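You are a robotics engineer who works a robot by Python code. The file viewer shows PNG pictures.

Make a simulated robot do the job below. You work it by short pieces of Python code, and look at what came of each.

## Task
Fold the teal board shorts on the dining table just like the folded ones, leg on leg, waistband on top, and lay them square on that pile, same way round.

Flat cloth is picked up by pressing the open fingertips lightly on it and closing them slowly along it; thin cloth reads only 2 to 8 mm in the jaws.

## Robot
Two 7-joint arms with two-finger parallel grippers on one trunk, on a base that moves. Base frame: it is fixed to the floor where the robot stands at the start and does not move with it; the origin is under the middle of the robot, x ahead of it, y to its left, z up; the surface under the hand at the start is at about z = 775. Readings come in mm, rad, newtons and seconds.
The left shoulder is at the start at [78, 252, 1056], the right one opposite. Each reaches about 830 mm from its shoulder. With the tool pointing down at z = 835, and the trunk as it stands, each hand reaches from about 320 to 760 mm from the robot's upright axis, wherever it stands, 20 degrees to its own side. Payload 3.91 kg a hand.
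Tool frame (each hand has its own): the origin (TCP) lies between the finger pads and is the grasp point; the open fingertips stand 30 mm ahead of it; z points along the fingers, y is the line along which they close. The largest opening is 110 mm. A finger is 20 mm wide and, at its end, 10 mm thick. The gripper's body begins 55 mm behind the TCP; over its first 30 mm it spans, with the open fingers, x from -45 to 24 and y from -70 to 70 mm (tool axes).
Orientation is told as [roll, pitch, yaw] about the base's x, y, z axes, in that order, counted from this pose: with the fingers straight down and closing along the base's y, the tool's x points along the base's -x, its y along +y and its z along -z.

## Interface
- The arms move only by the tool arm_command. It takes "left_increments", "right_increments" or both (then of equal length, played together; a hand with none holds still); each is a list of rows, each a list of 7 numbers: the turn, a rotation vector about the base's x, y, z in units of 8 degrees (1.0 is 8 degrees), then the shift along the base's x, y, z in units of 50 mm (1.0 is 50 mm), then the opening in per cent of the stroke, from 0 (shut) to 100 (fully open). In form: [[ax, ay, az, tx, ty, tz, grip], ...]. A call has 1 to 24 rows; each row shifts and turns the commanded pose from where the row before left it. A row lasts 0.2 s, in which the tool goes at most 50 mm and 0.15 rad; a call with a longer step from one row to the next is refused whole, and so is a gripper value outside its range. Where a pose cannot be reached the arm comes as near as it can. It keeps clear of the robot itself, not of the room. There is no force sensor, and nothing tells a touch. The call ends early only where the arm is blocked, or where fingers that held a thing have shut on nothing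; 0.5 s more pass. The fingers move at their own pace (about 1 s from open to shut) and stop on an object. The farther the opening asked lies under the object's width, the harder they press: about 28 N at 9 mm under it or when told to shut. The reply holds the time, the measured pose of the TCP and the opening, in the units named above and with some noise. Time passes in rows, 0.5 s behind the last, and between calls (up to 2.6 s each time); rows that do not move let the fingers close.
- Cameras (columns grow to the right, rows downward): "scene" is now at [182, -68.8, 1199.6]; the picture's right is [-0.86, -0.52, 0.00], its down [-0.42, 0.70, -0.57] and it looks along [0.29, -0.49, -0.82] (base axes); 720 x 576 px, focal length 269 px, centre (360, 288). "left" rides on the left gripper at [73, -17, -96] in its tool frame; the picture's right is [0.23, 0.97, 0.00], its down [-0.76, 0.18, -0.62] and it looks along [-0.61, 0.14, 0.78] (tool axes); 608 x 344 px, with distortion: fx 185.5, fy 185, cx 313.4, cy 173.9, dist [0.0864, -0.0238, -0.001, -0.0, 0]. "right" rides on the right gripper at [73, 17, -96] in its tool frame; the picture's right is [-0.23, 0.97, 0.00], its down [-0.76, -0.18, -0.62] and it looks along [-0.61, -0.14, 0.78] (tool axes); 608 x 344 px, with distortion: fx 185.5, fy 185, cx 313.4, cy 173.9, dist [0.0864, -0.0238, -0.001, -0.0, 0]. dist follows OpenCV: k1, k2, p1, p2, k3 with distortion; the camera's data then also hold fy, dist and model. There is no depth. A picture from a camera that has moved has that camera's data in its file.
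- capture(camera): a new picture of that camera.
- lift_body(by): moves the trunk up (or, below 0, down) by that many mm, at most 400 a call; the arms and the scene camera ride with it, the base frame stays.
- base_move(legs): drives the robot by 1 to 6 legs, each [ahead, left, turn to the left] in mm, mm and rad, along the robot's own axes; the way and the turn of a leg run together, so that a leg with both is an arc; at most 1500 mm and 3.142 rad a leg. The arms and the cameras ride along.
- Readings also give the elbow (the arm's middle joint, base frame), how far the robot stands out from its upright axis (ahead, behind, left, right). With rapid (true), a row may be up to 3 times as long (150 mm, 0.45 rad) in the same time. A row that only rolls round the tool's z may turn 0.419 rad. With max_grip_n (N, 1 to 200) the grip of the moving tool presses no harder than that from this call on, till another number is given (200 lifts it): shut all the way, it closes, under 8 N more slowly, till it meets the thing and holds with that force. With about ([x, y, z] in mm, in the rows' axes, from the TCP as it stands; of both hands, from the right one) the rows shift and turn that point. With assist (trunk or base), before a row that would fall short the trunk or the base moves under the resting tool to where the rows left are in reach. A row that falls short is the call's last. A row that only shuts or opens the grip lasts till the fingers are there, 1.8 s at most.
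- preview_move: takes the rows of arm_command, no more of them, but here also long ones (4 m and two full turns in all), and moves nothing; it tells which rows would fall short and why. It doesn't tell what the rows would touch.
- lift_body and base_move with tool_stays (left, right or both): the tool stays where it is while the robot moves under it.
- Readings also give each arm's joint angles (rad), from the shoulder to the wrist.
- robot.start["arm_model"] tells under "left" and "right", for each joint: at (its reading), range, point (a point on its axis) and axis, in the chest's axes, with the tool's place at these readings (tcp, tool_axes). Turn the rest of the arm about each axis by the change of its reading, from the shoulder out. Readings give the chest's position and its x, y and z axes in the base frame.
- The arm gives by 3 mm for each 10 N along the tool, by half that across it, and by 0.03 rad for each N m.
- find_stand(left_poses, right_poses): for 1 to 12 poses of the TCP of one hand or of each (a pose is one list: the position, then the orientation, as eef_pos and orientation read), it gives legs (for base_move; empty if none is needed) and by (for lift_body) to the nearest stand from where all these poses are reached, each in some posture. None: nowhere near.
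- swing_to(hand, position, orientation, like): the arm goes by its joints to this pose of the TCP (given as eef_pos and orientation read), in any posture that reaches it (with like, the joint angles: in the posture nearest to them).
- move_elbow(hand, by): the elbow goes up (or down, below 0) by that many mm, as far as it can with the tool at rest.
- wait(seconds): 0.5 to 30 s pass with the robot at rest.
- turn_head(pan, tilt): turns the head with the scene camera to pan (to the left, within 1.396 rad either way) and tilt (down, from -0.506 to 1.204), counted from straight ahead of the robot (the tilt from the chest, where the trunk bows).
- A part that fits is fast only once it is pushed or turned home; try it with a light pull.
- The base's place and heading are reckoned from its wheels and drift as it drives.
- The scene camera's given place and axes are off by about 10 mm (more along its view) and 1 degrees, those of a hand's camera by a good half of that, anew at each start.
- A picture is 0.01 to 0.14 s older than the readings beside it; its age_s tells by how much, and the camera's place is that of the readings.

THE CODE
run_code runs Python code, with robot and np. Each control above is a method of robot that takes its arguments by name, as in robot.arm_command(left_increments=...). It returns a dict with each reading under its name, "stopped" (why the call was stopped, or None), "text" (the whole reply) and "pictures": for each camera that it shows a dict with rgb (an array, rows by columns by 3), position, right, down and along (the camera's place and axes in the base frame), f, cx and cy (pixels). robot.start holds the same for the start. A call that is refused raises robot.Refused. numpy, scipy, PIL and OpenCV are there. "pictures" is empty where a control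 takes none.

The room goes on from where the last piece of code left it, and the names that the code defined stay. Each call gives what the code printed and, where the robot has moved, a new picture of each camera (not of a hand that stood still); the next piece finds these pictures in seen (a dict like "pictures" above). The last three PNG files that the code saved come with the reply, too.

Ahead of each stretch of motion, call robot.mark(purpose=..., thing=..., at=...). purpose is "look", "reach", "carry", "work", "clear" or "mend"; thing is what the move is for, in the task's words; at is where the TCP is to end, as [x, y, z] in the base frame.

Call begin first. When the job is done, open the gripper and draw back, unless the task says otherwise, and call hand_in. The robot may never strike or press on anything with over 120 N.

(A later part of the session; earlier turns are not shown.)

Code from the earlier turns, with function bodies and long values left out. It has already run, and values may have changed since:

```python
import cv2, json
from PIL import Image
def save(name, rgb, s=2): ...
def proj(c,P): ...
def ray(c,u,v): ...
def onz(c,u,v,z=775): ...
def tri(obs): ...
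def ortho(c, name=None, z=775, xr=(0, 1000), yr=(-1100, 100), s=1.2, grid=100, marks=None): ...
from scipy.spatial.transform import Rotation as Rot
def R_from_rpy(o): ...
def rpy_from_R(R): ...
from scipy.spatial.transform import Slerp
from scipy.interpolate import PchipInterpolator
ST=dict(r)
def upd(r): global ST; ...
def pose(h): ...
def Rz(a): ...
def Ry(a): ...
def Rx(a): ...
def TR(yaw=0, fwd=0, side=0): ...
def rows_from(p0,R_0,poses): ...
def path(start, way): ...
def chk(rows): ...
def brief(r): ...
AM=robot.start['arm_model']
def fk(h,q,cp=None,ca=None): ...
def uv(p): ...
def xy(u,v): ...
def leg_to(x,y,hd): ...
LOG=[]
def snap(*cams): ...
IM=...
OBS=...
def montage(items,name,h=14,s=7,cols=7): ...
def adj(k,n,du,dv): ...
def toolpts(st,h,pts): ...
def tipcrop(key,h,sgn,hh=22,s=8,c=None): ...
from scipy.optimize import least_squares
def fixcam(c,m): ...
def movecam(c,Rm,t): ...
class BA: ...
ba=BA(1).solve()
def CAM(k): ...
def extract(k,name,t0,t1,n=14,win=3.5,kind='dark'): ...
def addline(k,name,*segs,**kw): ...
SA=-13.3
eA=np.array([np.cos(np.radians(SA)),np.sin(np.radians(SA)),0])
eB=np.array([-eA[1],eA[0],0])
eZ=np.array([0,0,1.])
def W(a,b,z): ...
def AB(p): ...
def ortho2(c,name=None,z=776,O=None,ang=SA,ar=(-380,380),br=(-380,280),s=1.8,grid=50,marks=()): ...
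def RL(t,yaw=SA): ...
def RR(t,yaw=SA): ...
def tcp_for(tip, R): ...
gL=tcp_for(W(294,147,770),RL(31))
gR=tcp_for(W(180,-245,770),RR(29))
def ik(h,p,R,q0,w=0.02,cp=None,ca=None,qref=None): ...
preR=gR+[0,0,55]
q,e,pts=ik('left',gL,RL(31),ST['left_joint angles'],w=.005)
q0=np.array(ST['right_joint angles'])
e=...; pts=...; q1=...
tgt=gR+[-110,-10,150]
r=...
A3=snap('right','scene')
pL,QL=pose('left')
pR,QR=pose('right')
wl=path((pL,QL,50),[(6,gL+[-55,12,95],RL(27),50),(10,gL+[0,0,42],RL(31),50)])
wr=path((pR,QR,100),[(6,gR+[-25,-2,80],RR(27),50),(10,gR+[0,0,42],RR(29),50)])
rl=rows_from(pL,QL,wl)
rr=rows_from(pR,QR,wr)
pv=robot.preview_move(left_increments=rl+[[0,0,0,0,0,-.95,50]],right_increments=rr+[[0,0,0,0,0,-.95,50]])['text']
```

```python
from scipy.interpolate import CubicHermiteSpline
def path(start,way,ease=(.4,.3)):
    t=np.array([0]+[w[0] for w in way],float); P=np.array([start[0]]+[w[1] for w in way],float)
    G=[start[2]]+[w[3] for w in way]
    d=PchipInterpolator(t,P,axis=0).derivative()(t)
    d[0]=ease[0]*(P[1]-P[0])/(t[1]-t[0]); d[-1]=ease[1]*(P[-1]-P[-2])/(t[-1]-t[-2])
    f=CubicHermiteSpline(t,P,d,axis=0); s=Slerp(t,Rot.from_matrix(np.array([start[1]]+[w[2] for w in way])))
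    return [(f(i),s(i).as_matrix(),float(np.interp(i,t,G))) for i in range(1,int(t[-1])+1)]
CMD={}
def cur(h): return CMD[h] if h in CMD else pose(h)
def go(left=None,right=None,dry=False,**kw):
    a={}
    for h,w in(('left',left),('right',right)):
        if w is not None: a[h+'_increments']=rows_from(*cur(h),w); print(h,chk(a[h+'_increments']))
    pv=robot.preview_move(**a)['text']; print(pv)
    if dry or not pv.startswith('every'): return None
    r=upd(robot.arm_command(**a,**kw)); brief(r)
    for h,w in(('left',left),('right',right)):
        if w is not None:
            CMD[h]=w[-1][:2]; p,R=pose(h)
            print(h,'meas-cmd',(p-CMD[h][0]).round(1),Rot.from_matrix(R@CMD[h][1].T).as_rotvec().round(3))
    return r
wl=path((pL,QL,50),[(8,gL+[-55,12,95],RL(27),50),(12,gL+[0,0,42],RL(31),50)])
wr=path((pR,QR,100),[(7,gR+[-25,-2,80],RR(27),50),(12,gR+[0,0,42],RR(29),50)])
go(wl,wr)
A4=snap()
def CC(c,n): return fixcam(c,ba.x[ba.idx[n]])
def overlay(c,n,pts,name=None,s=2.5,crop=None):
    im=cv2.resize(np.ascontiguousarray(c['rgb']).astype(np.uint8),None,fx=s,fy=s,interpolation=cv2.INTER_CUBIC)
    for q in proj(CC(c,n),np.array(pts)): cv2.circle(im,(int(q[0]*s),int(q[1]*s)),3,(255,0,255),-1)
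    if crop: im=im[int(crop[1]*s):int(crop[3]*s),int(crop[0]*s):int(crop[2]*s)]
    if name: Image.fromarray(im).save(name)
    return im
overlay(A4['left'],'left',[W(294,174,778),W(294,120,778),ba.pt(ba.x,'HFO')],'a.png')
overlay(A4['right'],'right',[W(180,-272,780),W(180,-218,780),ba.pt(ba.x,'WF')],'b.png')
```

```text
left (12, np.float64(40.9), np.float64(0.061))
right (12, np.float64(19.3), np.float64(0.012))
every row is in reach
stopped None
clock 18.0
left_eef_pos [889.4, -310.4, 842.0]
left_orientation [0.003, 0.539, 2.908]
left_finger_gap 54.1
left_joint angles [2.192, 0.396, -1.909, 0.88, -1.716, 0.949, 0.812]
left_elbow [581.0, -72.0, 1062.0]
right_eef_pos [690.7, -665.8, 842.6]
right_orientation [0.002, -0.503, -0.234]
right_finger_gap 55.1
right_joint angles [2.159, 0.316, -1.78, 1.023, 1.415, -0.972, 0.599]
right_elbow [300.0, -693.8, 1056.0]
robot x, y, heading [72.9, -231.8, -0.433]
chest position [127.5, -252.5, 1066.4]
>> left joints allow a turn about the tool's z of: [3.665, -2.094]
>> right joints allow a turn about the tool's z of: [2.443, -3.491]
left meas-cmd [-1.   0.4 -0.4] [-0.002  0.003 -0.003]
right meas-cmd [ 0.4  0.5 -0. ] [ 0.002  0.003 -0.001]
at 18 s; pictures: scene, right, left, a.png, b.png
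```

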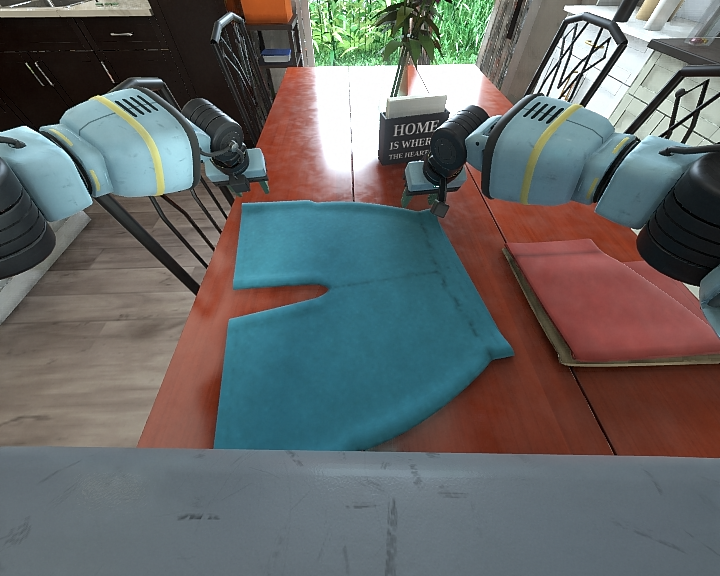

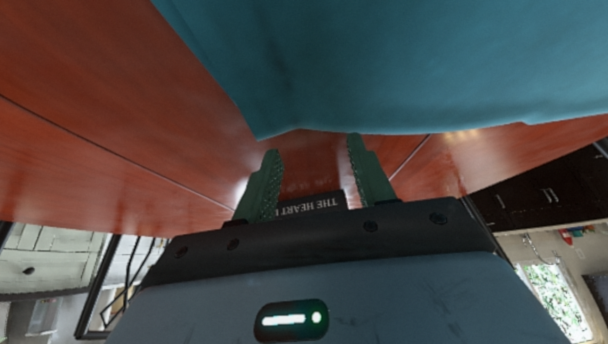

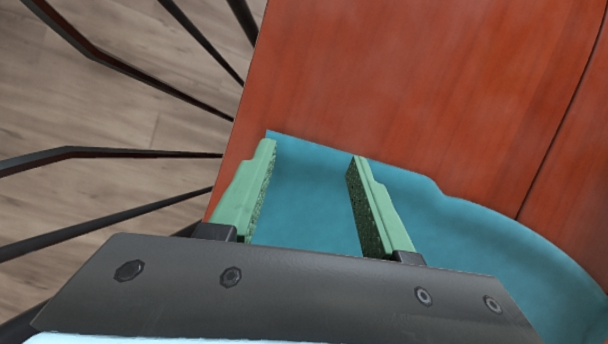

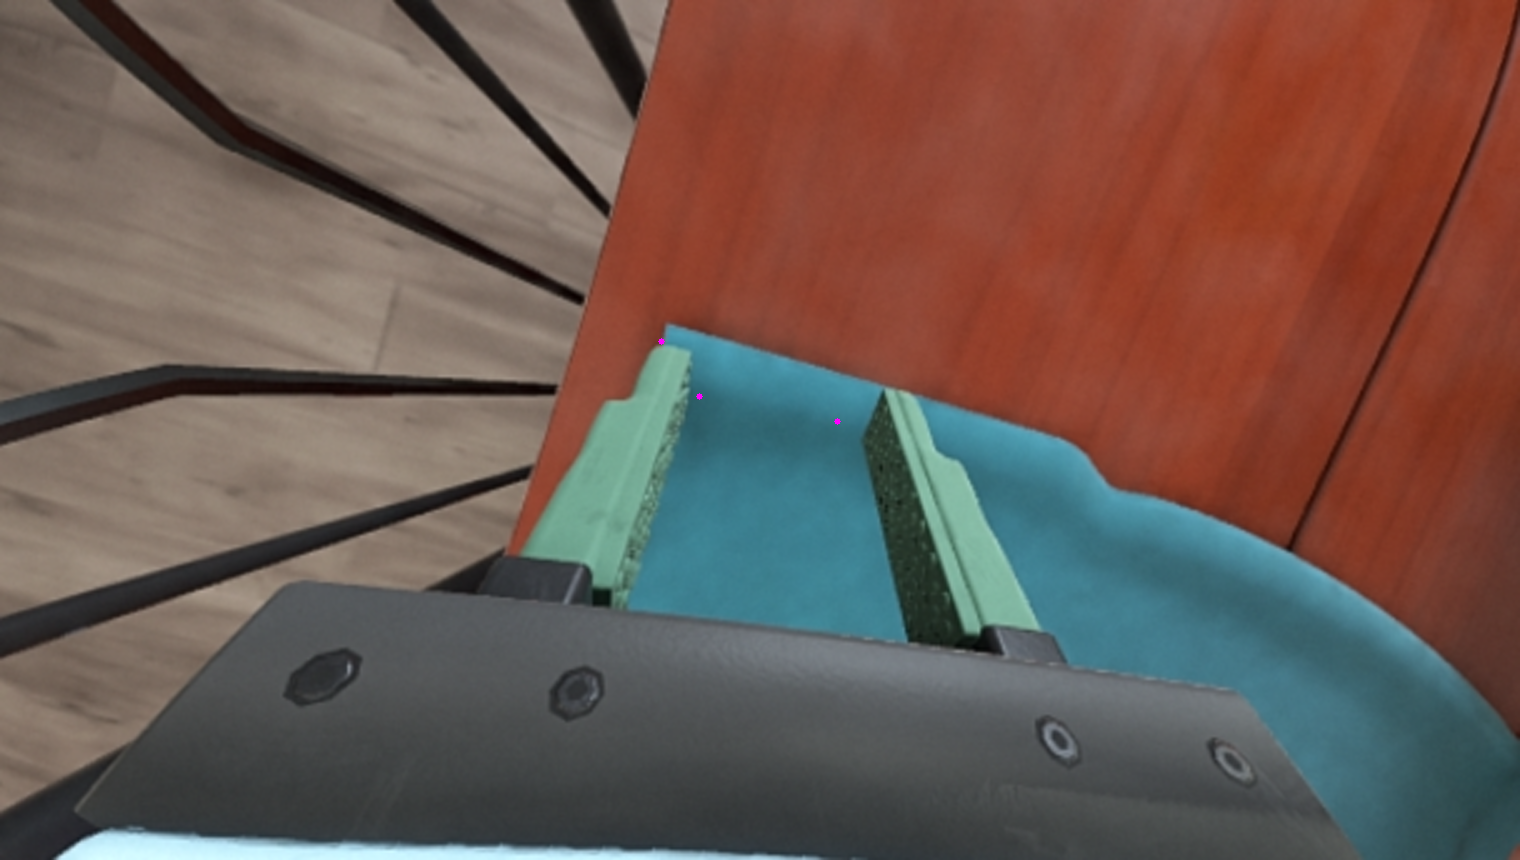

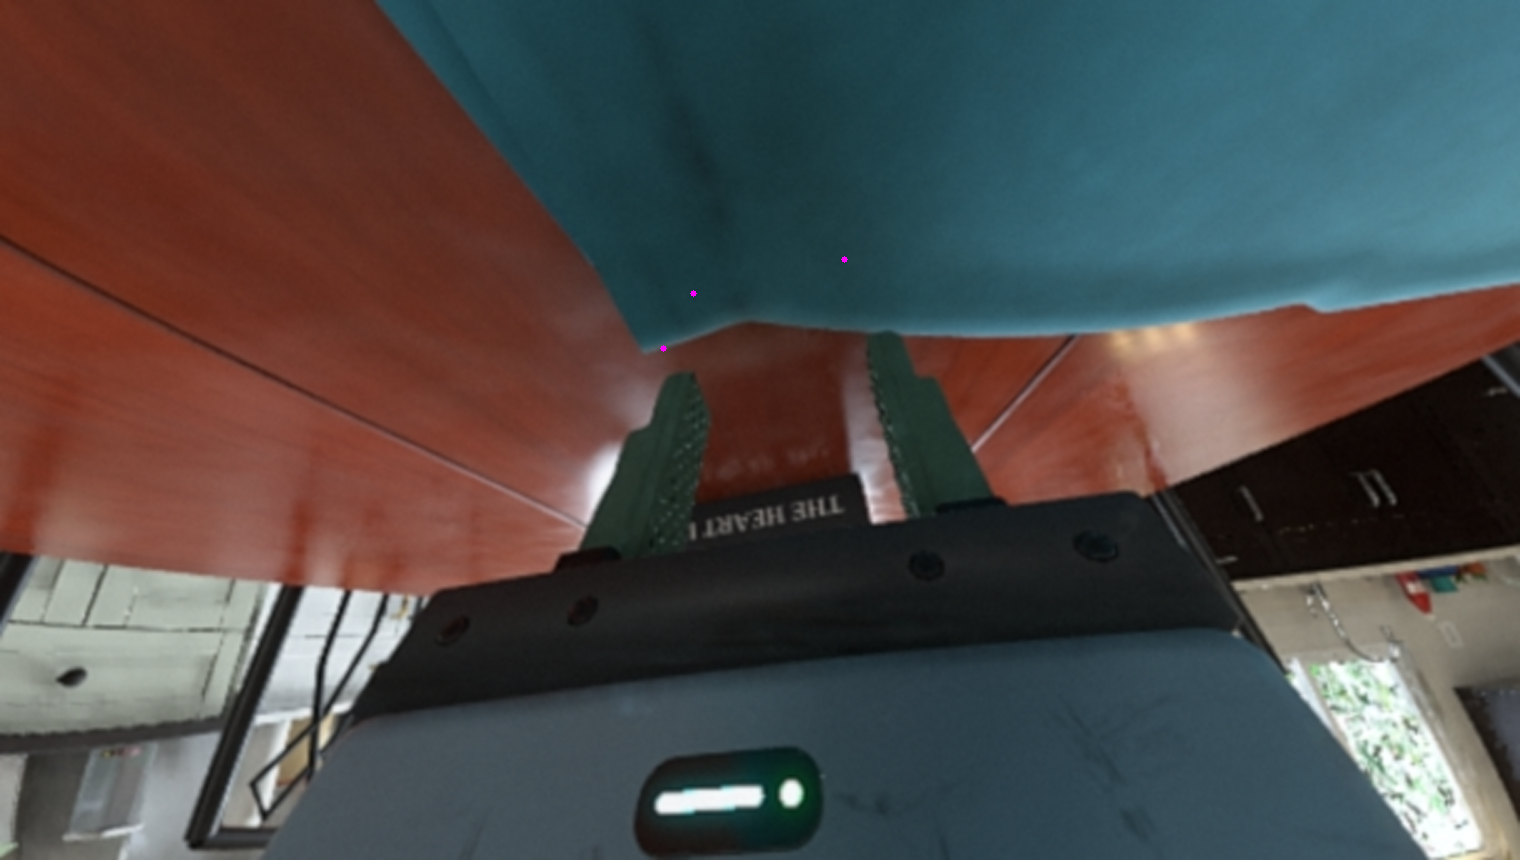

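```python
IM['r3']=(A3['right'],'right',1,LOG[3][0]); IM['r4']=(A4['right'],'right',1,LOG[4][0]); IM['l4']=(A4['left'],'left',1,LOG[4][0])
print(LOG[3][0]['right_eef_pos'],LOG[4][0]['right_eef_pos'])
OBS['l4']=dict(HFO=(265.9,129.1)); OBS['r4']=dict(WF=(257.5,140.3)); OBS['r3']=dict(WF=(311,130))
old=ba; ba=BA(1)
for n in old.idx: ba.x[ba.idx[n]]=old.x[old.idx[n]]
ba.solve()
for a in [('l4','L',(940,1050)),('l4','P1',(990,1100)),('r4','P1',(1020,1300)),('r4','P2',(830,1300)),('r3','P2',(830,1300)),('r3','P1',(1020,1300))]:
    try: print(a[:2],addline(*a,win=5),end=' ')
    except Exception as e: print(a,'none')
ba.solve(); ba.res(ba.x,True); print(); ba.rep()
for k in('l4','r4','r3'): print(k,ba.x[ba.idx[('e',k)]])
for n in('HFO','HNO','WF','WN'): print(n,AB(ba.pt(ba.x,n)))
montage([(IM[k][0],k+' '+n,*p) for k in('r3','r4','l4') for n,p in OBS[k].items()],'a.png',cols=3)
ortho2(CC(A4['left'],'left'),'b.png',z=780,ar=(200,380),br=(-100,260),s=3.5,grid=20,marks=[(294,174),(294,120)])
ortho2(CC(A4['right'],'right'),'c.png',z=783,ar=(80,300),br=(-360,-60),s=3.5,grid=20,marks=[(180,-272),(180,-218)])
```

```text
[579.9, -676.9, 950.2] [690.7, -665.8, 842.6]
('l4', 'L') 14 ('l4', 'P1') 14 ('r4', 'P1') 7 ('r4', 'P2') 8 ('r3', 'P2') 14 ('r3', 'P1') 11 s0 HFO [-0.3  0.3]; s0 HFI [-0.   0.2]; s0 HNI [-0.5  0.3]; s0 C [-1.1 -0. ]; s0 WF [-0.1  0.2]; s0 TFL [-0.9  0.2]; s0 TFR [0.2 0.5]; s0 PFL [-0.5 -0.2]; s0 PFR [0.1 0.1]; s0 NH1 [0.4 0.1]; s0 NH2 [ 0.4 -0.5]; s0 L 13 rms 0.49; s0 P1 14 rms 0.11; s0 P2 14 rms 0.27; 
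r0 HNO [-0.1  0.1]; r0 C [-0.6 -1.6]; r0 WF [ 0.  -0.3]; r0 WN [-0.5  0.2]; r0 TNL [ 0.6 -0.3]; r0 PFL [ 0.2 -0.1]; r0 PFR [0.1 0.2]; r0 L 14 rms 0.14; r0 N 14 rms 0.19; r0 P1 14 rms 0.01; r0 P2 10 rms 0.1; r0 R 14 rms 0.12; 
l0 HFO [-0.1  0.6]; l0 C [0.2 0.5]; l0 TNL [0.8 0.2]; l0 L 14 rms 0.69; 
s1 HFO [-0.3 -0.1]; s1 HFI [-0.  -0.1]; s1 HNI [-0.5 -0.1]; s1 C [-1.  -0.1]; s1 WF [-0.4  0.2]; s1 TNL [-0.7  0.4]; s1 PFL [-0.3 -0. ]; s1 PFR [0.5 0.2]; s1 NH1 [-0.2 -0. ]; s1 NH2 [-0.3  0.3]; s1 L 14 rms 0.64; s1 P1 14 rms 0.08; s1 P2 14 rms 0.23; 
l1 HNO [-0.2  0.5]; l1 TNL [-0.6 -0.3]; l1 TNR [-0.2  0.3]; l1 N 13 rms 0.44; l1 L 11 rms 0.22; 
s2 HFO [0.4 0.4]; s2 HFI [-0.3  0.1]; s2 HNI [0.2 0.2]; s2 C [-0.3 -0.1]; s2 WF [ 0.1 -0.3]; s2 WN [ 0.3 -0.6]; s2 TFL [ 0.4 -0.5]; s2 TFR [-0.8  1. ]; s2 PFL [0.7 0.3]; s2 PFR [-0.2 -0.2]; s2 NH1 [-0.1 -0.2]; s2 NH2 [-0.1 -0. ]; s2 L 14 rms 0.33; s2 R 14 rms 0.26; s2 P1 12 rms 0.26; s2 P2 27 rms 0.48; 
l2 HFI [ 0.3 -0.1]; l2 HNI [0.7 0.1]; l2 HNO [-0.2 -0.2]; l2 C [1.  0.7]; l2 WN [-1.  0.]; l2 L 14 rms 0.45; l2 N 13 rms 0.32; l2 P2 14 rms 0.39; 
r2 WN [0.1 0.1]; r2 C [-0.4 -0.6]; r2 TNR [-0.6  0. ]; r2 N 9 rms 0.1; r2 R 13 rms 0.14; r2 P2 28 rms 0.1; 
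r3 WF [ 0.2 -0.3]; r3 P2 14 rms 0.57; r3 P1 11 rms 0.39; 
r4 WF [-0.2  0.3]; r4 P1 7 rms 0.15; r4 P2 8 rms 0.45; 
l4 HFO [0.1 0.1]; l4 L 14 rms 0.35; l4 P1 14 rms 0.06; 
tip r0 [-0.2  0.2]; tip r0 [ 0.1 -0.9]; tip r0 [0.3 0.7]; tip r0 [-0.7  0.2]; tip l0 [ 0.5 -1.9]; tip l0 [0.2 0.1]; tip l0 [ 1.9 -1.1]; tip l1 [-1.1  0.6]; tip l1 [-0.6  1.3]; tip l1 [-0.7  0.5]; tip s2 [0.4 2.6]; tip s2 [-0.   2.2]; tip s0 [-0.2 -1.2]; tip s1 [-0.4 -0.1]; tip s1 [ 0.8 -1.1]; tip s1 [-1.  -0.6]; 
scene [  1.765   7.077 -15.429  -0.01   -0.009  -0.014] +- [1.532 1.281 1.49  0.002 0.002 0.002]
left [ 0.536 -5.176  4.478  0.015 -0.006  0.01 ] +- [0.611 0.897 1.595 0.004 0.003 0.003]
right [ -2.545  -0.316 -10.904   0.002   0.012  -0.004] +- [0.717 0.904 1.545 0.003 0.004 0.003]
('b', 0) [-0.052  1.313  0.002] +- [1.772 1.718 0.002]
tab [ 769.09    -0.383  341.045 2151.215  121.327 -201.227 -554.906 -875.741] +- [1.694 0.003 1.79  8.724 2.42  2.357 2.56  3.622]
tip [ 9.071 29.69   1.322] +- [0.279 0.968 0.458]
C [ 581.944 -389.577  771.395] +- [1.89  1.756 2.689]
HFI [ 657.091 -212.164  775.014] +- [1.692 1.362 2.266]
HFO [ 929.916 -277.555  779.921] +- [2.393 1.583 2.458]
HNI [ 590.348 -196.08   774.088] +- [1.65  1.402 2.221]
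HNO [ 316.7   -130.109  778.759] +- [1.945 1.873 2.103]
NH1 [ 962.637 -706.338  772.202] +- [10.341  7.561  6.112]
NH2 [ 932.157 -894.177  767.717] +- [11.82  11.8    7.319]
PFL [ 522.036 -785.665  796.905] +- [3.439 5.634 4.347]
PFR [ 457.321 -964.314  797.515] +- [3.579 9.294 5.471]
WF [ 700.402 -717.292  789.552] +- [3.001 2.507 2.748]
WN [ 319.047 -629.693  778.159] +- [1.484 1.828 2.166]
l4 [ 0.845  0.916 -0.934 -0.     0.001  0.   ]
r4 [ 3.269 -0.928  1.33   0.     0.006  0.005]
r3 [ 2.047 -0.799 -1.174 -0.001  0.003  0.001]
HFO [317.07  188.441 779.921]
HNO [-313.619  190.862  778.759]
WF [ 194.873 -292.301  789.552]
WN [-196.406 -294.782  778.159]
at 18 s; pictures: a.png, b.png, c.png
```

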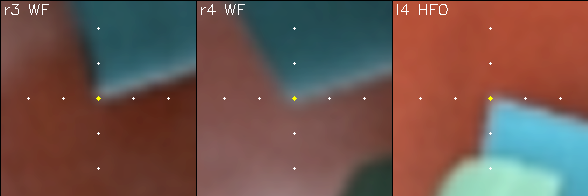

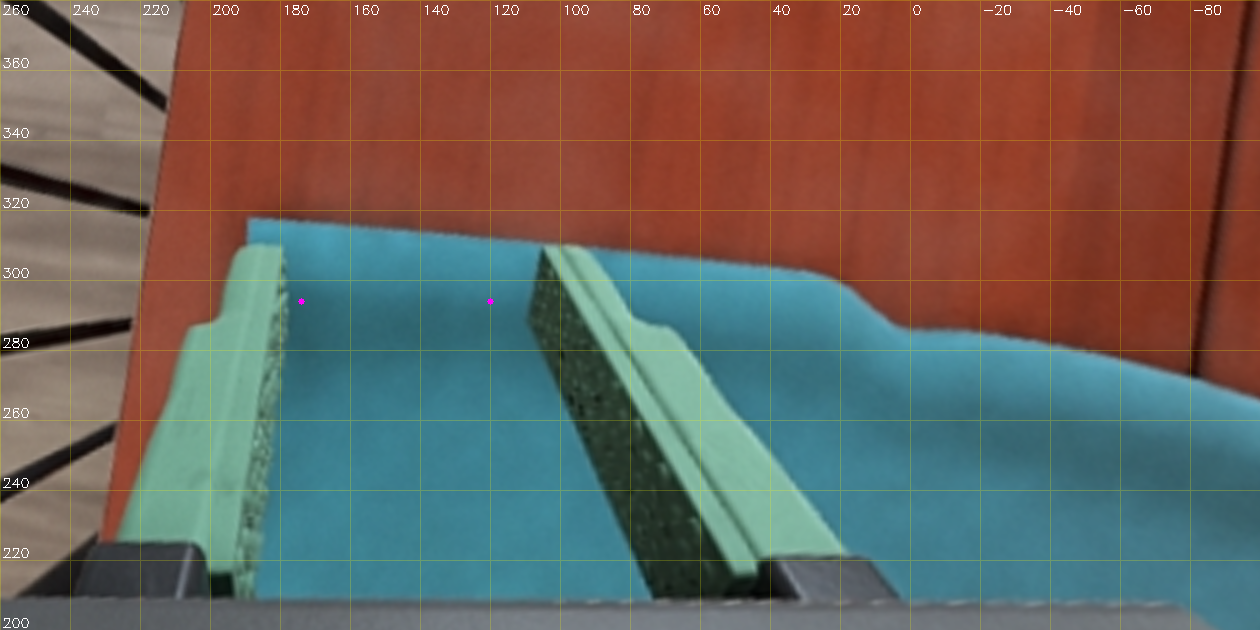

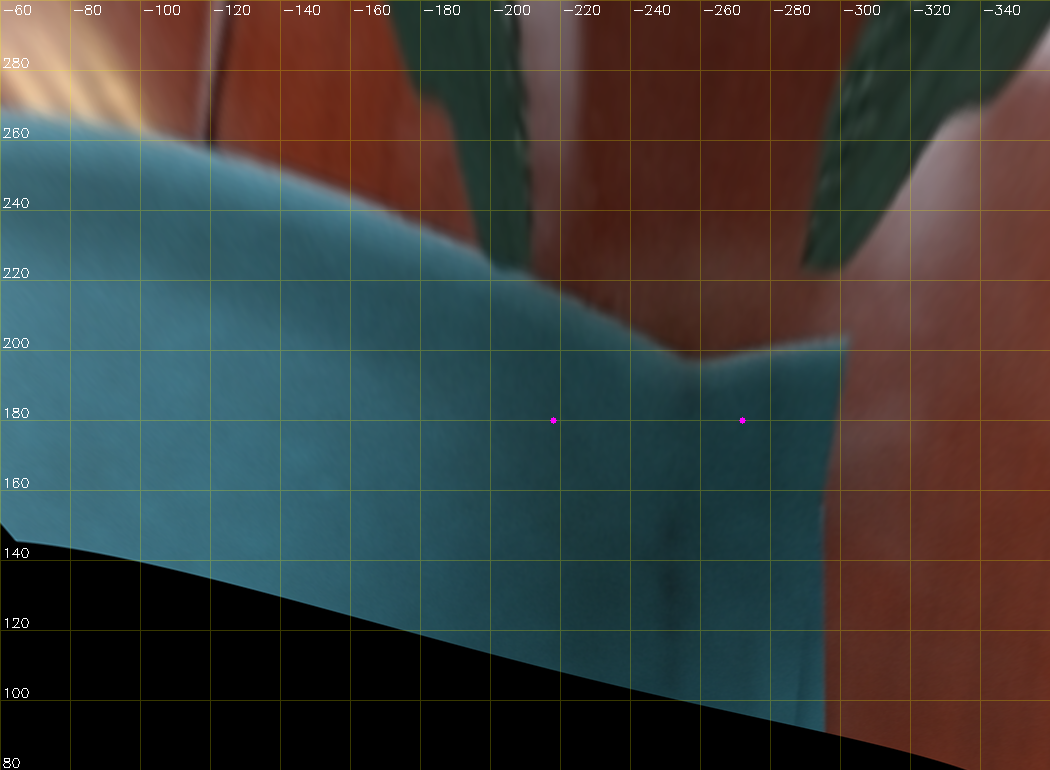

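```python
gL=tcp_for(W(295,145,770),RL(31)); gR=tcp_for(W(178,-246,770),RR(29))
wl=path((*cur('left'),50),[(3,gL+[0,0,10],RL(31),50),(6,gL,RL(31),50)])
wr=path((*cur('right'),50),[(3,gR+[0,0,10],RR(29),50),(6,gR,RR(29),50)])
go(wl,wr); A5=snap()
```

```text
left (6, np.float64(13.4), np.float64(0.0))
right (6, np.float64(13.4), np.float64(0.0))
every row is in reach
stopped None
clock 19.3
left_eef_pos [890.0, -312.6, 803.7]
left_orientation [0.003, 0.543, 2.908]
left_finger_gap 54.1
left_joint angles [2.121, 0.363, -1.913, 0.813, -1.735, 0.888, 0.81]
left_elbow [579.0, -82.9, 1039.2]
right_eef_pos [688.6, -666.7, 807.1]
right_orientation [-0.005, -0.509, -0.23]
right_finger_gap 54.9
right_joint angles [2.096, 0.309, -1.785, 1.002, 1.365, -0.922, 0.613]
right_elbow [301.1, -692.1, 1035.0]
robot x, y, heading [72.9, -231.7, -0.433]
chest position [126.3, -251.9, 1066.6]
>> left joints allow a turn about the tool's z of: [3.84, -2.094]
>> right joints allow a turn about the tool's z of: [2.443, -3.491]
left meas-cmd [-0.9  0.4  3.3] [-0.003 -0.001 -0.003]
right meas-cmd [0.5 0.1 6.5] [-0.005 -0.002 -0.   ]
at 19 s; pictures: scene, right, left
```

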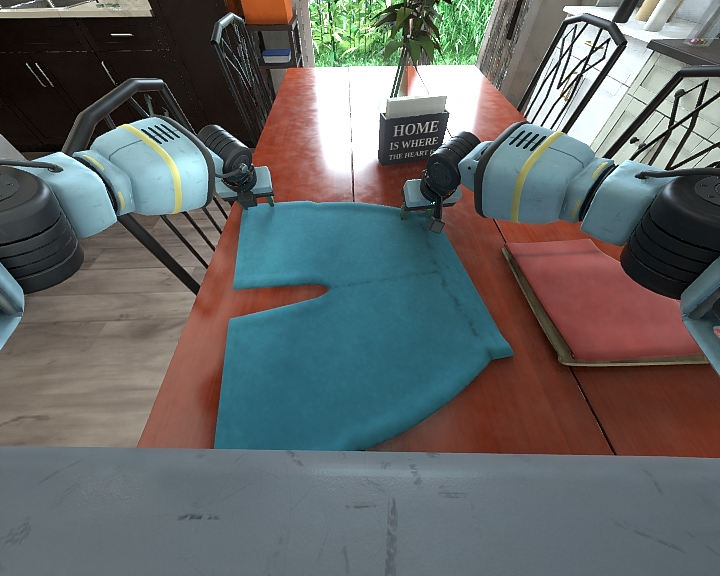

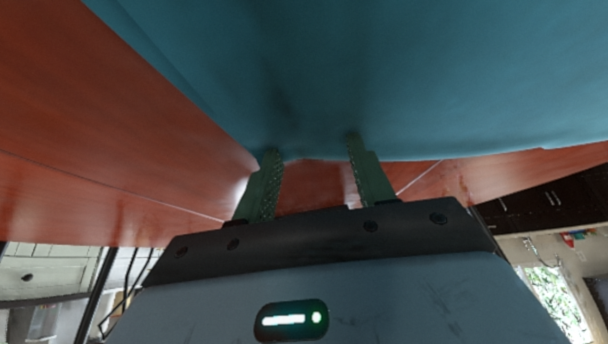

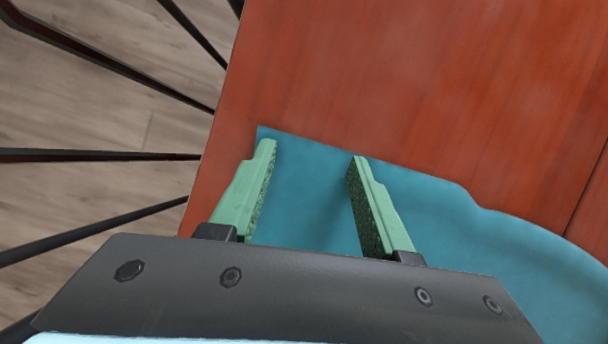

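```python
robot.mark(purpose="work",thing="teal board shorts: pinch the far corners",at=[float(v) for v in gR+23*eB])
pL,QL=cur('left'); pR,QR=cur('right')
wl=[];wr=[]
for i in range(1,13):
    f=min(i/10,1); g=50*(1-f)
    wl.append((pL-23*f*eB,QL,g)); wr.append((pR+23*f*eB+eZ*2.5,QR,g))
go(wl,wr); A6=snap()
save('a.png',A6['left']['rgb'][60:260,170:470],4); save('b.png',A6['right']['rgb'][40:240,170:470],4)
```

```text
left (12, np.float64(2.3), np.float64(0.0))
right (12, np.float64(3.4), np.float64(0.0))
every row is in reach
stopped None
clock 21.8
left_eef_pos [885.6, -334.5, 803.7]
left_orientation [0.002, 0.546, 2.915]
left_finger_gap 9.2
left_joint angles [2.112, 0.3, -1.908, 0.757, -1.737, 0.902, 0.824]
left_elbow [575.0, -103.2, 1035.9]
right_eef_pos [692.8, -644.9, 807.2]
right_orientation [-0.005, -0.511, -0.23]
right_finger_gap 7.1
right_joint angles [2.11, 0.274, -1.815, 1.016, 1.36, -0.92, 0.67]
right_elbow [308.0, -682.0, 1039.0]
robot x, y, heading [72.9, -231.8, -0.433]
chest position [126.5, -252.2, 1066.5]
>> left joints allow a turn about the tool's z of: [3.84, -2.094]
>> right joints allow a turn about the tool's z of: [2.443, -3.665]
left meas-cmd [-0.   0.9  3.3] [-0.003 -0.004  0.005]
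right meas-cmd [-0.6 -0.5  4.1] [-0.005 -0.004 -0.   ]
at 22 s; pictures: scene, right, left, a.png, b.png
```

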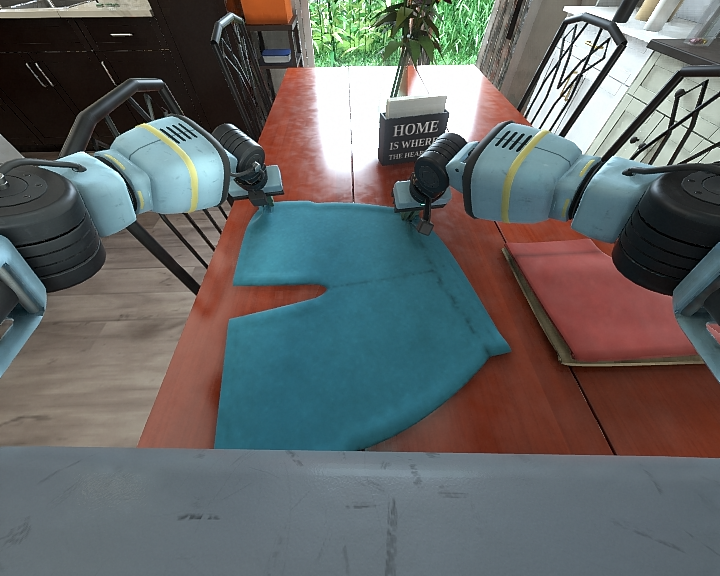

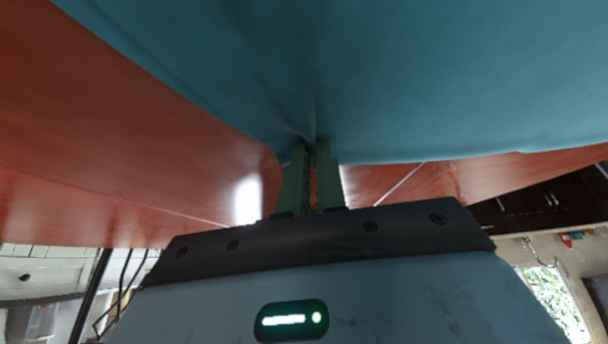

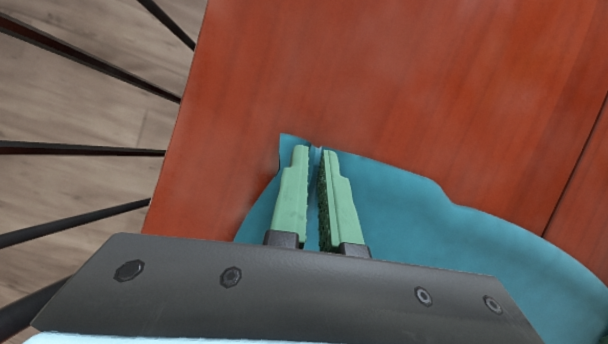

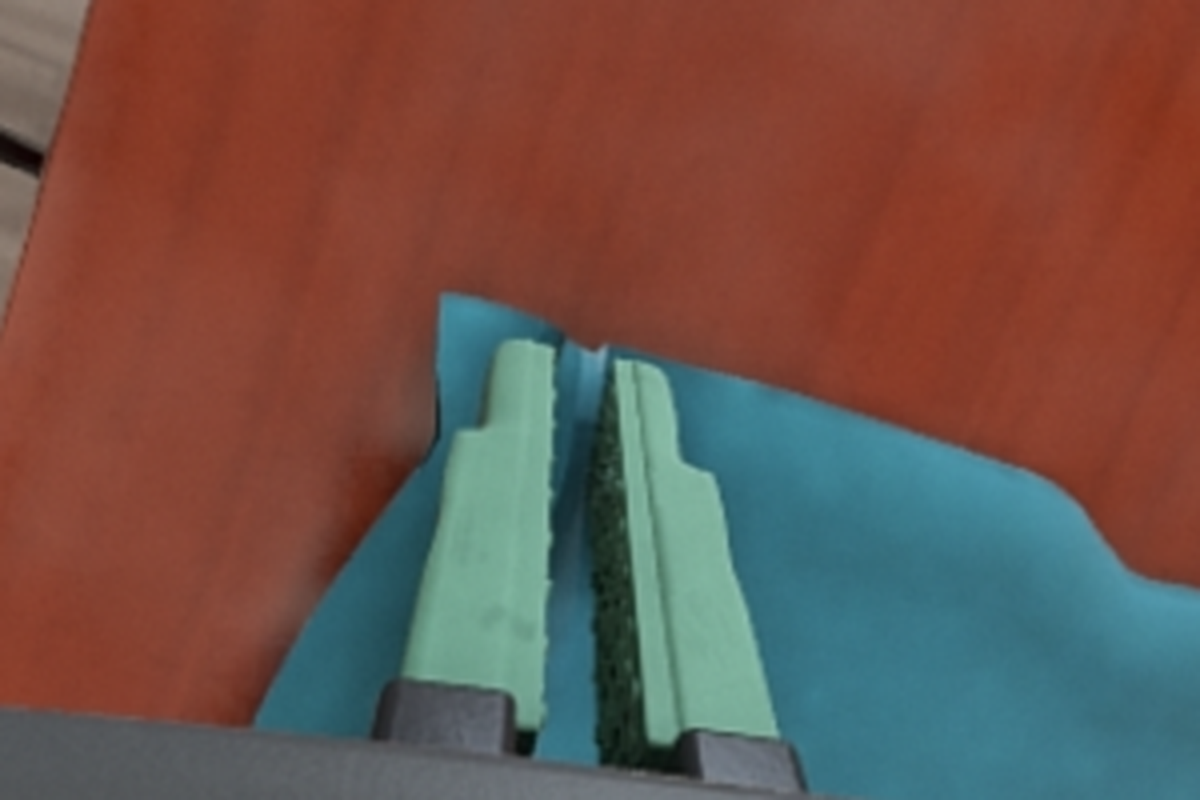

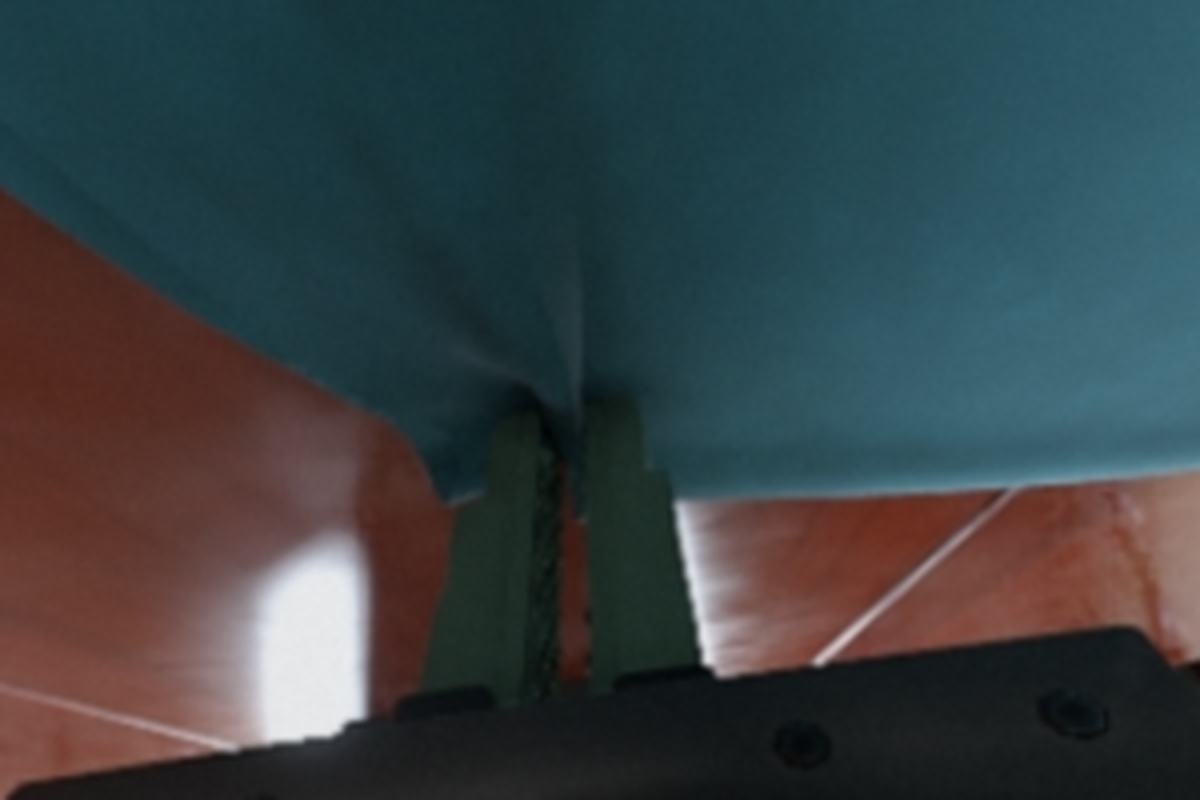

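```python
def PL(a,h,t,b=122,**k): R=RL(t,**k); return tcp_for(W(a,b,773+h),R),R
def PR(a,h,t,b=-223,**k): R=RR(t,**k); return tcp_for(W(a,b,776+h),R),R
wl=path((*cur('left'),0),[(4,*PL(272,40,36),0),(10,*PL(185,135,52),0),(16,*PL(85,230,68),0)])
wr=path((*cur('right'),0),[(4,*PR(170,20,33),0),(10,*PR(135,75,45),0),(16,*PR(85,135,57),0)])
# look ahead: the lay-down, as seen from a stand 170 mm further back
sh=170*eA
t1=[(PL(-190,125,76)[0]+sh,RL(76),0),(PL(-295,20,80)[0]+sh,RL(80),0)]; t2=[(PR(-135,80,58)[0]+sh,RR(58),0),(PR(-178,25,58)[0]+sh,RR(58),0)]
go(wl+t1,wr+t2,dry=True)
robot.mark(purpose="work",thing="teal board shorts: fold leg on leg",at=[float(v) for v in PL(-295,20,80)[0]])
go(wl,wr); A7=snap()
```

```text
left (18, np.float64(152.8), np.float64(0.14))
right (18, np.float64(74.9), np.float64(0.035))
left hand would fall short: row 17, 18 (row 17: joint 4 at its end (1 is at the shoulder); short by 35.0 mm and 0.035 rad; another posture of the arm reaches the last pose; with assist the robot looks for a place from which the rows are in reach)
left (16, np.float64(28.2), np.float64(0.047))
right (16, np.float64(16.1), np.float64(0.035))
every row is in reach
stopped None
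clock 25.5
left_eef_pos [665.1, -282.3, 1022.5]
left_orientation [0.009, 1.185, 2.915]
left_finger_gap 8.8
left_joint angles [2.681, 0.721, -2.03, 2.272, -2.499, 1.496, 1.881]
left_elbow [548.0, 50.0, 1181.1]
right_eef_pos [590.1, -620.3, 935.5]
right_orientation [0.002, -0.993, -0.231]
right_finger_gap 4.1
right_joint angles [2.297, 0.707, -1.81, 1.948, 0.637, -1.014, 1.403]
right_elbow [200.1, -777.9, 1090.1]
robot x, y, heading [72.9, -231.8, -0.433]
chest position [128.1, -252.2, 1065.7]
>> left joints allow a turn about the tool's z of: [5.061, -1.745]
>> right joints allow a turn about the tool's z of: [3.142, -5.061]
left meas-cmd [ 0.1  0.9 -0.1] [-0.003  0.003 -0.003]
right meas-cmd [ 0.4 -0.4  0.6] [0.001 0.002 0.003]
at 26 s; pictures: scene, right, left
```

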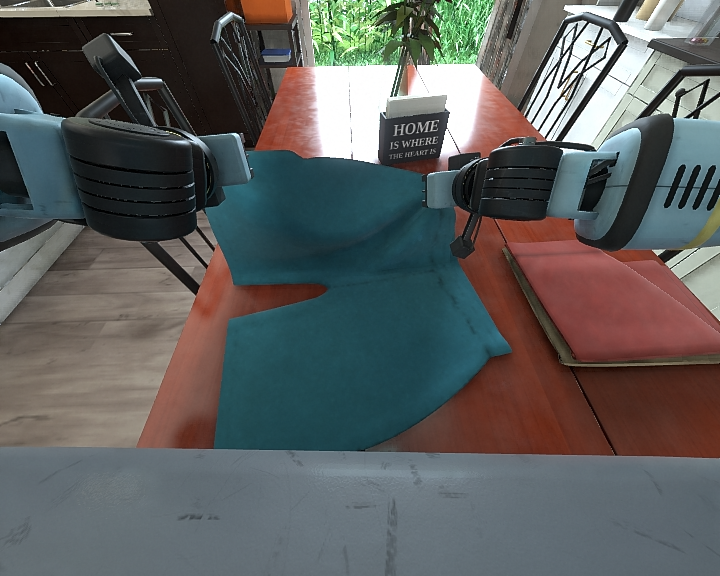

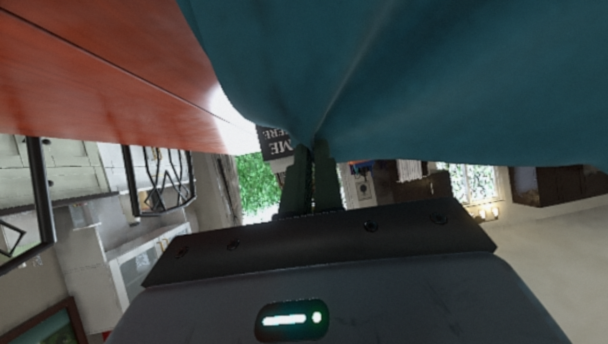

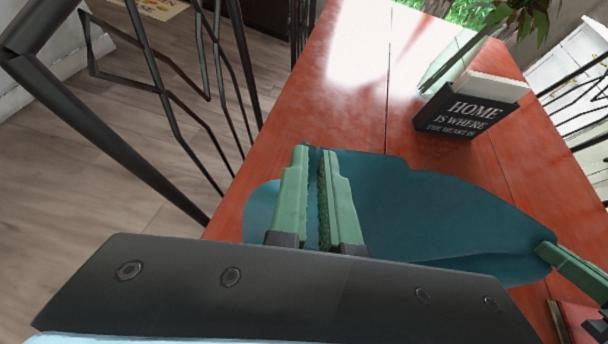

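```python
def tipof(h,p=None,R=None):
    if p is None: p,R=pose(h)
    s=-np.sign(R[2,0]) if abs(R[2,0])>.03 else 0
    return p+R@np.array([9*s,0,30])
tl,tr_=tipof('left'),tipof('right'); print(AB(tl),AB(tr_))
def ride(dth,aL):
    Rm=Rz(dth); mid=(tl+tr_)/2
    t=W(aL,0,0)@eA-(Rm@tl)@eA; tb=mid@eB-(Rm@mid)@eB
    T=t*eA+tb*eB; return Rm,T
for dth,aL in[(8,-135),(10,-148)]:
    Rm,T=ride(dth,aL); b0=np.array([*ST['robot x, y, heading'][:2],0]); nb=Rm@b0+T
    print(dth,AB(Rm@tl+T),AB(Rm@tr_+T),nb,uv(nb))
    inv=lambda p,R:(Rm.T@(p-T),Rm.T@R)
    pl,Ql=cur('left'); pr,Qr=cur('right')
    wl=path((Rm@pl+T,Rm@Ql,0),[(6,*PL(-215,120,76),0),(12,*PL(-295,20,82),0)])
    wr=path((Rm@pr+T,Rm@Qr,0),[(6,*PR(-135,85,58),0),(12,*PR(-178,25,58),0)])
    go([(*inv(p,R),g) for p,R,g in wl],[(*inv(p,R),g) for p,R,g in wr],dry=True)
```

```text
[  84.856  122.767 1002.873] [  85.43  -223.203  911.576]
8 [-135.     121.044 1002.873] [ -86.281 -221.48   911.576] [-143.289 -269.167    0.   ] [ -32.024 -303.244]
left (12, np.float64(27.9), np.float64(0.033))
right (12, np.float64(15.0), np.float64(0.023))
left hand would fall short: row 5, 6, 7, 8, 9, 10, 11, 12 (row 5: joint 3, 4, 5 at its end (1 is at the shoulder); short by 6.0 mm and 0.017 rad; another posture of the arm reaches the last pose; with assist the robot looks for a place from which the rows are in reach)
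10 [-148.     120.09  1002.873] [ -87.357 -220.525  911.576] [-154.736 -288.646    0.   ] [ -35.34  -325.593]
left (12, np.float64(26.6), np.float64(0.037))
right (12, np.float64(15.0), np.float64(0.029))
left hand would fall short: row 5, 6, 7, 8, 9, 10, 11, 12 (row 5: joint 3, 5 at its end (1 is at the shoulder); short by 17.0 mm and 0.035 rad; another posture of the arm reaches the last pose; with assist the robot looks for a place from which the rows are in reach)
at 26 s; pictures: scene
```

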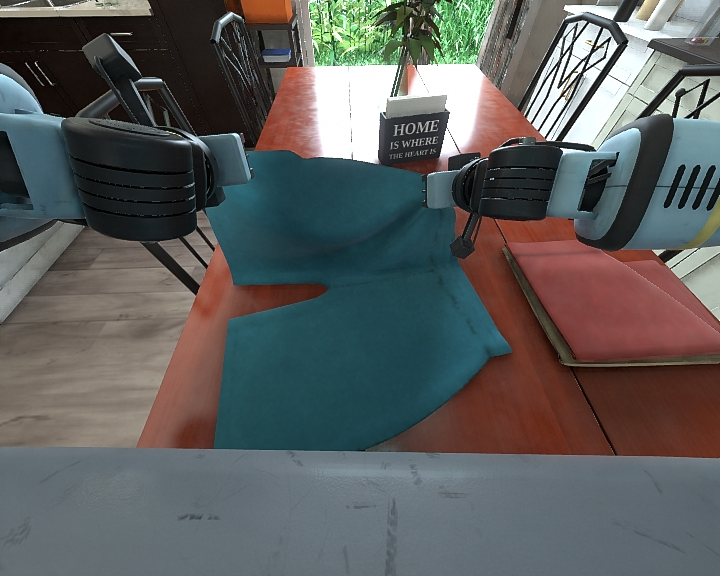

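```python
Rm,T=ride(8,-135)
rg=np.array(AM['left']['range'])
def family(h,p,R,q0,zs):
    rg=np.array(AM[h]['range']); q=np.array(q0,float)
    for z in zs:
        def f(q):
            t,Q,pts=fk(h,q); return np.r_[(t-p)/30,Rot.from_matrix(Q@R.T).as_rotvec()*6,(pts[3][2]-z)/300]
        s=least_squares(f,np.clip(q,rg[:,0]+.03,rg[:,1]-.03),bounds=(rg[:,0]+.02,rg[:,1]-.02)); q=s.x
        t,Q,pts=fk(h,q); print('  ',z,q.round(2),'err',round(np.linalg.norm(t-p),1),'elbow',pts[3].round(0),'wrist-sh',round(np.linalg.norm(pts[5]-pts[1])))
for a,h,t in[(None,0,0),(-215,120,72),(-295,20,75)]:
    print(a,h,t)
    p,R=cur('left') if a is None else (Rm.T@(PL(a,h,t)[0]-T),Rm.T@RL(t))
    family('left',p,R,ST['left_joint angles'],[1180,1100,1020,940,860])
```

```text
None 0 0
   1180 [ 2.67  0.72 -2.02  2.27 -2.5   1.5   1.88] err 0.0 elbow [ 549.   49. 1180.] wrist-sh 325
   1100 [ 2.33  0.78 -1.64  2.27 -2.61  1.66  1.64] err 0.0 elbow [ 569.   57. 1100.] wrist-sh 325
   1020 [ 1.97  0.75 -1.25  2.27 -2.75  1.78  1.4 ] err 0.0 elbow [ 573.   46. 1020.] wrist-sh 325
   940 [ 1.79  0.69 -1.04  2.27 -2.84  1.83  1.24] err 0.2 elbow [568.  33. 976.] wrist-sh 326
   860 [ 1.77  0.68 -1.    2.27 -2.84  1.84  1.21] err 0.7 elbow [567.  31. 969.] wrist-sh 326
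-215 120 72
   1180 [ 2.7   0.42 -2.55  2.49 -2.84  1.63  2.47] err 13.3 elbow [ 551.  -38. 1198.] wrist-sh 262
   1100 [ 2.66  0.47 -2.49  2.49 -2.84  1.65  2.41] err 12.8 elbow [ 557.  -26. 1186.] wrist-sh 262
   1020 [ 2.59  0.55 -2.39  2.49 -2.84  1.68  2.29] err 12.3 elbow [ 565.   -4. 1162.] wrist-sh 262
   940 [ 2.5   0.63 -2.27  2.49 -2.84  1.7   2.17] err 12.0 elbow [ 570.   15. 1137.] wrist-sh 262
   860 [ 2.41  0.69 -2.15  2.49 -2.84  1.72  2.06] err 12.1 elbow [ 573.   33. 1111.] wrist-sh 262
-295 20 75
   1180 [ 2.31  0.23 -2.55  2.49 -2.84  1.99  2.65] err 23.8 elbow [ 572. -114. 1085.] wrist-sh 262
   1100 [ 2.31  0.23 -2.55  2.49 -2.84  1.99  2.65] err 23.5 elbow [ 572. -114. 1085.] wrist-sh 262
   1020 [ 2.31  0.23 -2.55  2.49 -2.84  1.99  2.66] err 23.3 elbow [ 572. -114. 1084.] wrist-sh 262
   940 [ 2.3   0.23 -2.55  2.49 -2.84  1.99  2.66] err 23.0 elbow [ 572. -114. 1084.] wrist-sh 262
   860 [ 2.3   0.23 -2.55  2.49 -2.84  1.99  2.66] err 22.7 elbow [ 572. -113. 1083.] wrist-sh 262
at 26 s; pictures: none, as the robot has not moved
```

```python
import io,contextlib
def pv(left=None,right=None):
    a={}
    for h,w in(('left',left),('right',right)):
        if w is not None: a[h+'_increments']=rows_from(*cur(h),w)
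    return robot.preview_move(**a)['text']
for dth,aL in[(8,-135),(12,-160)]:
  Rm,T=ride(dth,aL); inv=lambda p,R:(Rm.T@(p-T),Rm.T@R); pl,Ql=cur('left')
  for t,yw in[(60,0),(50,0),(60,-15),(68,-15),(60,-25)]:
    wl=path((Rm@pl+T,Rm@Ql,0),[(6,*PL(-225,120,(t+68)/2-3,yaw=SA+yw*.8),0),(12,*PL(-295,20,t,yaw=SA+yw),0)])
    print(dth,t,yw,pv([(*inv(p,R),g) for p,R,g in wl])[:150])
```

```text
8 60 0 left hand would fall short: row 5, 6, 7, 8, 9, 10, 11, 12 (row 5: joint 4 at its end (1 is at the shoulder); short by 4.0 mm and 0.0 rad; the last pos
8 50 0 left hand would fall short: row 6, 7, 8, 9, 10, 11 (row 6: joint 4 at its end (1 is at the shoulder); short by 12.0 mm and 0.017 rad; the last pose is
8 60 -15 left hand would fall short: row 5, 6, 7, 8, 9, 10, 11, 12 (row 5: joint 4 at its end (1 is at the shoulder); short by 17.0 mm and 0.035 rad; the last 
8 68 -15 left hand would fall short: row 5, 6, 7, 8, 9, 10, 11, 12 (row 5: joint 4 at its end (1 is at the shoulder); short by 25.0 mm and 0.052 rad; the last 
8 60 -25 left hand would fall short: row 5, 6, 7, 8, 9, 10, 11, 12 (row 5: joint 4 at its end (1 is at the shoulder); short by 18.0 mm and 0.052 rad; the last 
12 60 0 left hand would fall short: row 7, 8, 9, 10, 11, 12 (row 7: joint 4, 5 at its end (1 is at the shoulder); short by 5.0 mm and 0.0 rad; the last pose i
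12 50 0 left hand would fall short: row 9, 10, 11 (row 9: joint 4 at its end (1 is at the shoulder); short by 25.0 mm and 0.017 rad; the last pose is in reach
12 60 -15 left hand would fall short: row 8, 9, 10, 11 (row 8: joint 4, 5 at its end (1 is at the shoulder); short by 25.0 mm and 0.0 rad; the last pose is in r
12 68 -15 left hand would fall short: row 7, 8, 9, 10, 11, 12 (row 7: joint 4, 5 at its end (1 is at the shoulder); short by 19.0 mm and 0.017 rad; the last pos
12 60 -25 left hand would fall short: row 9, 10 (row 9: joint 4, 5 at its end (1 is at the shoulder); short by 11.0 mm and 0.0 rad; the last pose is in reach wi
at 26 s; pictures: scene
```

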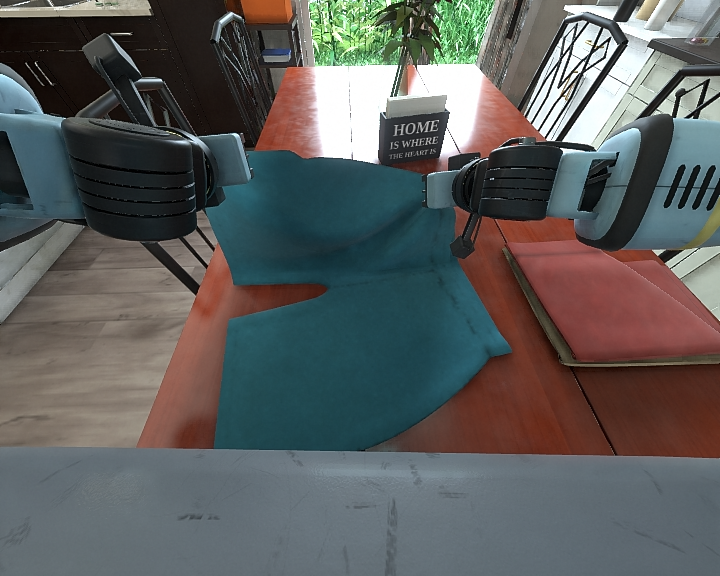

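```python
for dth,aL,extra in[(0,-85,120),(0,-85,150),(8,-135,60),(8,-135,90),(8,-135,120)]:
  Rm,T=ride(dth,aL); pl,Ql=cur('left'); pr,Qr=cur('right')
  T2=T-extra*eA; inv=lambda p,R:(Rm.T@(p-T2),Rm.T@R)
  for t in(62,72):
    wl=[(Rm@pl+T,Rm@Ql,0)]+path((Rm@pl+T,Rm@Ql,0),[(6,*PL(-205,135,(t+68)/2),0),(12,*PL(-295,20,t),0)])+[(*PL(-330,35,t,b=145),40)]
    wr=[(Rm@pr+T,Rm@Qr,0)]+path((Rm@pr+T,Rm@Qr,0),[(6,*PR(-135,85,58),0),(12,*PR(-178,25,58),0)])+[(*PR(-215,40,58,b=-245),40)]
    print(dth,extra,t,pv([(*inv(p,R),g) for p,R,g in wl],[(*inv(p,R),g) for p,R,g in wr])[:150])
```

```text
0 120 62 left hand would fall short: row 14 (row 14: joint 4, 5 at its end (1 is at the shoulder); short by 4.0 mm and 0.0 rad; the last pose is in reach with 
0 120 72 left hand would fall short: row 14 (row 14: joint 3, 5 at its end (1 is at the shoulder); short by 34.0 mm and 0.017 rad; another posture of the arm r
0 150 62 every row is in reach
0 150 72 left hand would fall short: row 13, 14 (row 13: joint 3, 5 at its end (1 is at the shoulder); short by 13.0 mm and 0.017 rad; another posture of the a
8 60 62 left hand would fall short: row 11, 12, 13, 14 (row 11: joint 3, 5 at its end (1 is at the shoulder); short by 29.0 mm and 0.017 rad; the last pose is
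8 60 72 left hand would fall short: row 8, 9, 10, 11, 12, 13, 14 (row 8: joint 3, 5 at its end (1 is at the shoulder); short by 10.0 mm and 0.017 rad; the las
8 90 62 left hand would fall short: row 11, 12, 13, 14 (row 11: joint 3, 5 at its end (1 is at the shoulder); short by 28.0 mm and 0.0 rad; the last pose is i
8 90 72 left hand would fall short: row 8, 9, 10, 11, 12, 13, 14 (row 8: joint 3, 5 at its end (1 is at the shoulder); short by 10.0 mm and 0.017 rad; another
8 120 62 left hand would fall short: row 11, 12, 13, 14 (row 11: joint 3, 5 at its end (1 is at the shoulder); short by 19.0 mm and 0.0 rad; another posture of
8 120 72 left hand would fall short: row 8, 9, 10, 11, 12, 13, 14 (row 8: joint 3, 5 at its end (1 is at the shoulder); short by 9.0 mm and 0.017 rad; another
at 26 s; pictures: scene
```

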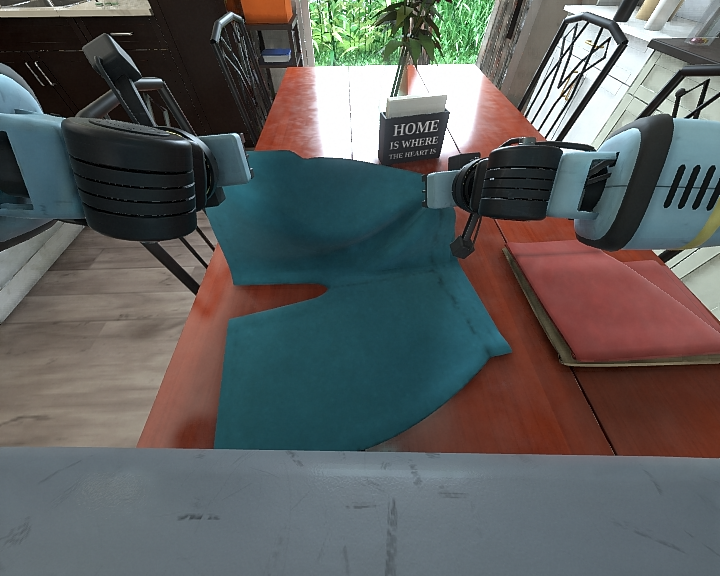

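```python
Rm,T=ride(0,-85); pl,Ql=cur('left'); pr,Qr=cur('right')
for extra,lat in[(60,120),(90,80),(90,130),(120,60),(120,100)]:
  T2=T-extra*eA+lat*eB; inv=lambda p,R:(Rm.T@(p-T2),Rm.T@R)
  for t in(62,70):
    wl=[(Rm@pl+T,Rm@Ql,0)]+path((Rm@pl+T,Rm@Ql,0),[(6,*PL(-205,135,(t+68)/2),0),(12,*PL(-295,20,t),0)])+[(*PL(-330,35,t,b=145),40)]
    wr=[(Rm@pr+T,Rm@Qr,0)]+path((Rm@pr+T,Rm@Qr,0),[(6,*PR(-135,85,58),0),(12,*PR(-178,25,58),0)])+[(*PR(-215,40,58,b=-245),40)]
    print(extra,lat,t,pv([(*inv(p,R),g) for p,R,g in wl],[(*inv(p,R),g) for p,R,g in wr])[:150])
```

```text
60 120 62 every row is in reach
60 120 70 every row is in reach
90 80 62 every row is in reach
90 80 70 every row is in reach
90 130 62 every row is in reach
90 130 70 every row is in reach
120 60 62 every row is in reach
120 60 70 every row is in reach
120 100 62 every row is in reach
120 100 70 every row is in reach
at 26 s; pictures: scene
```

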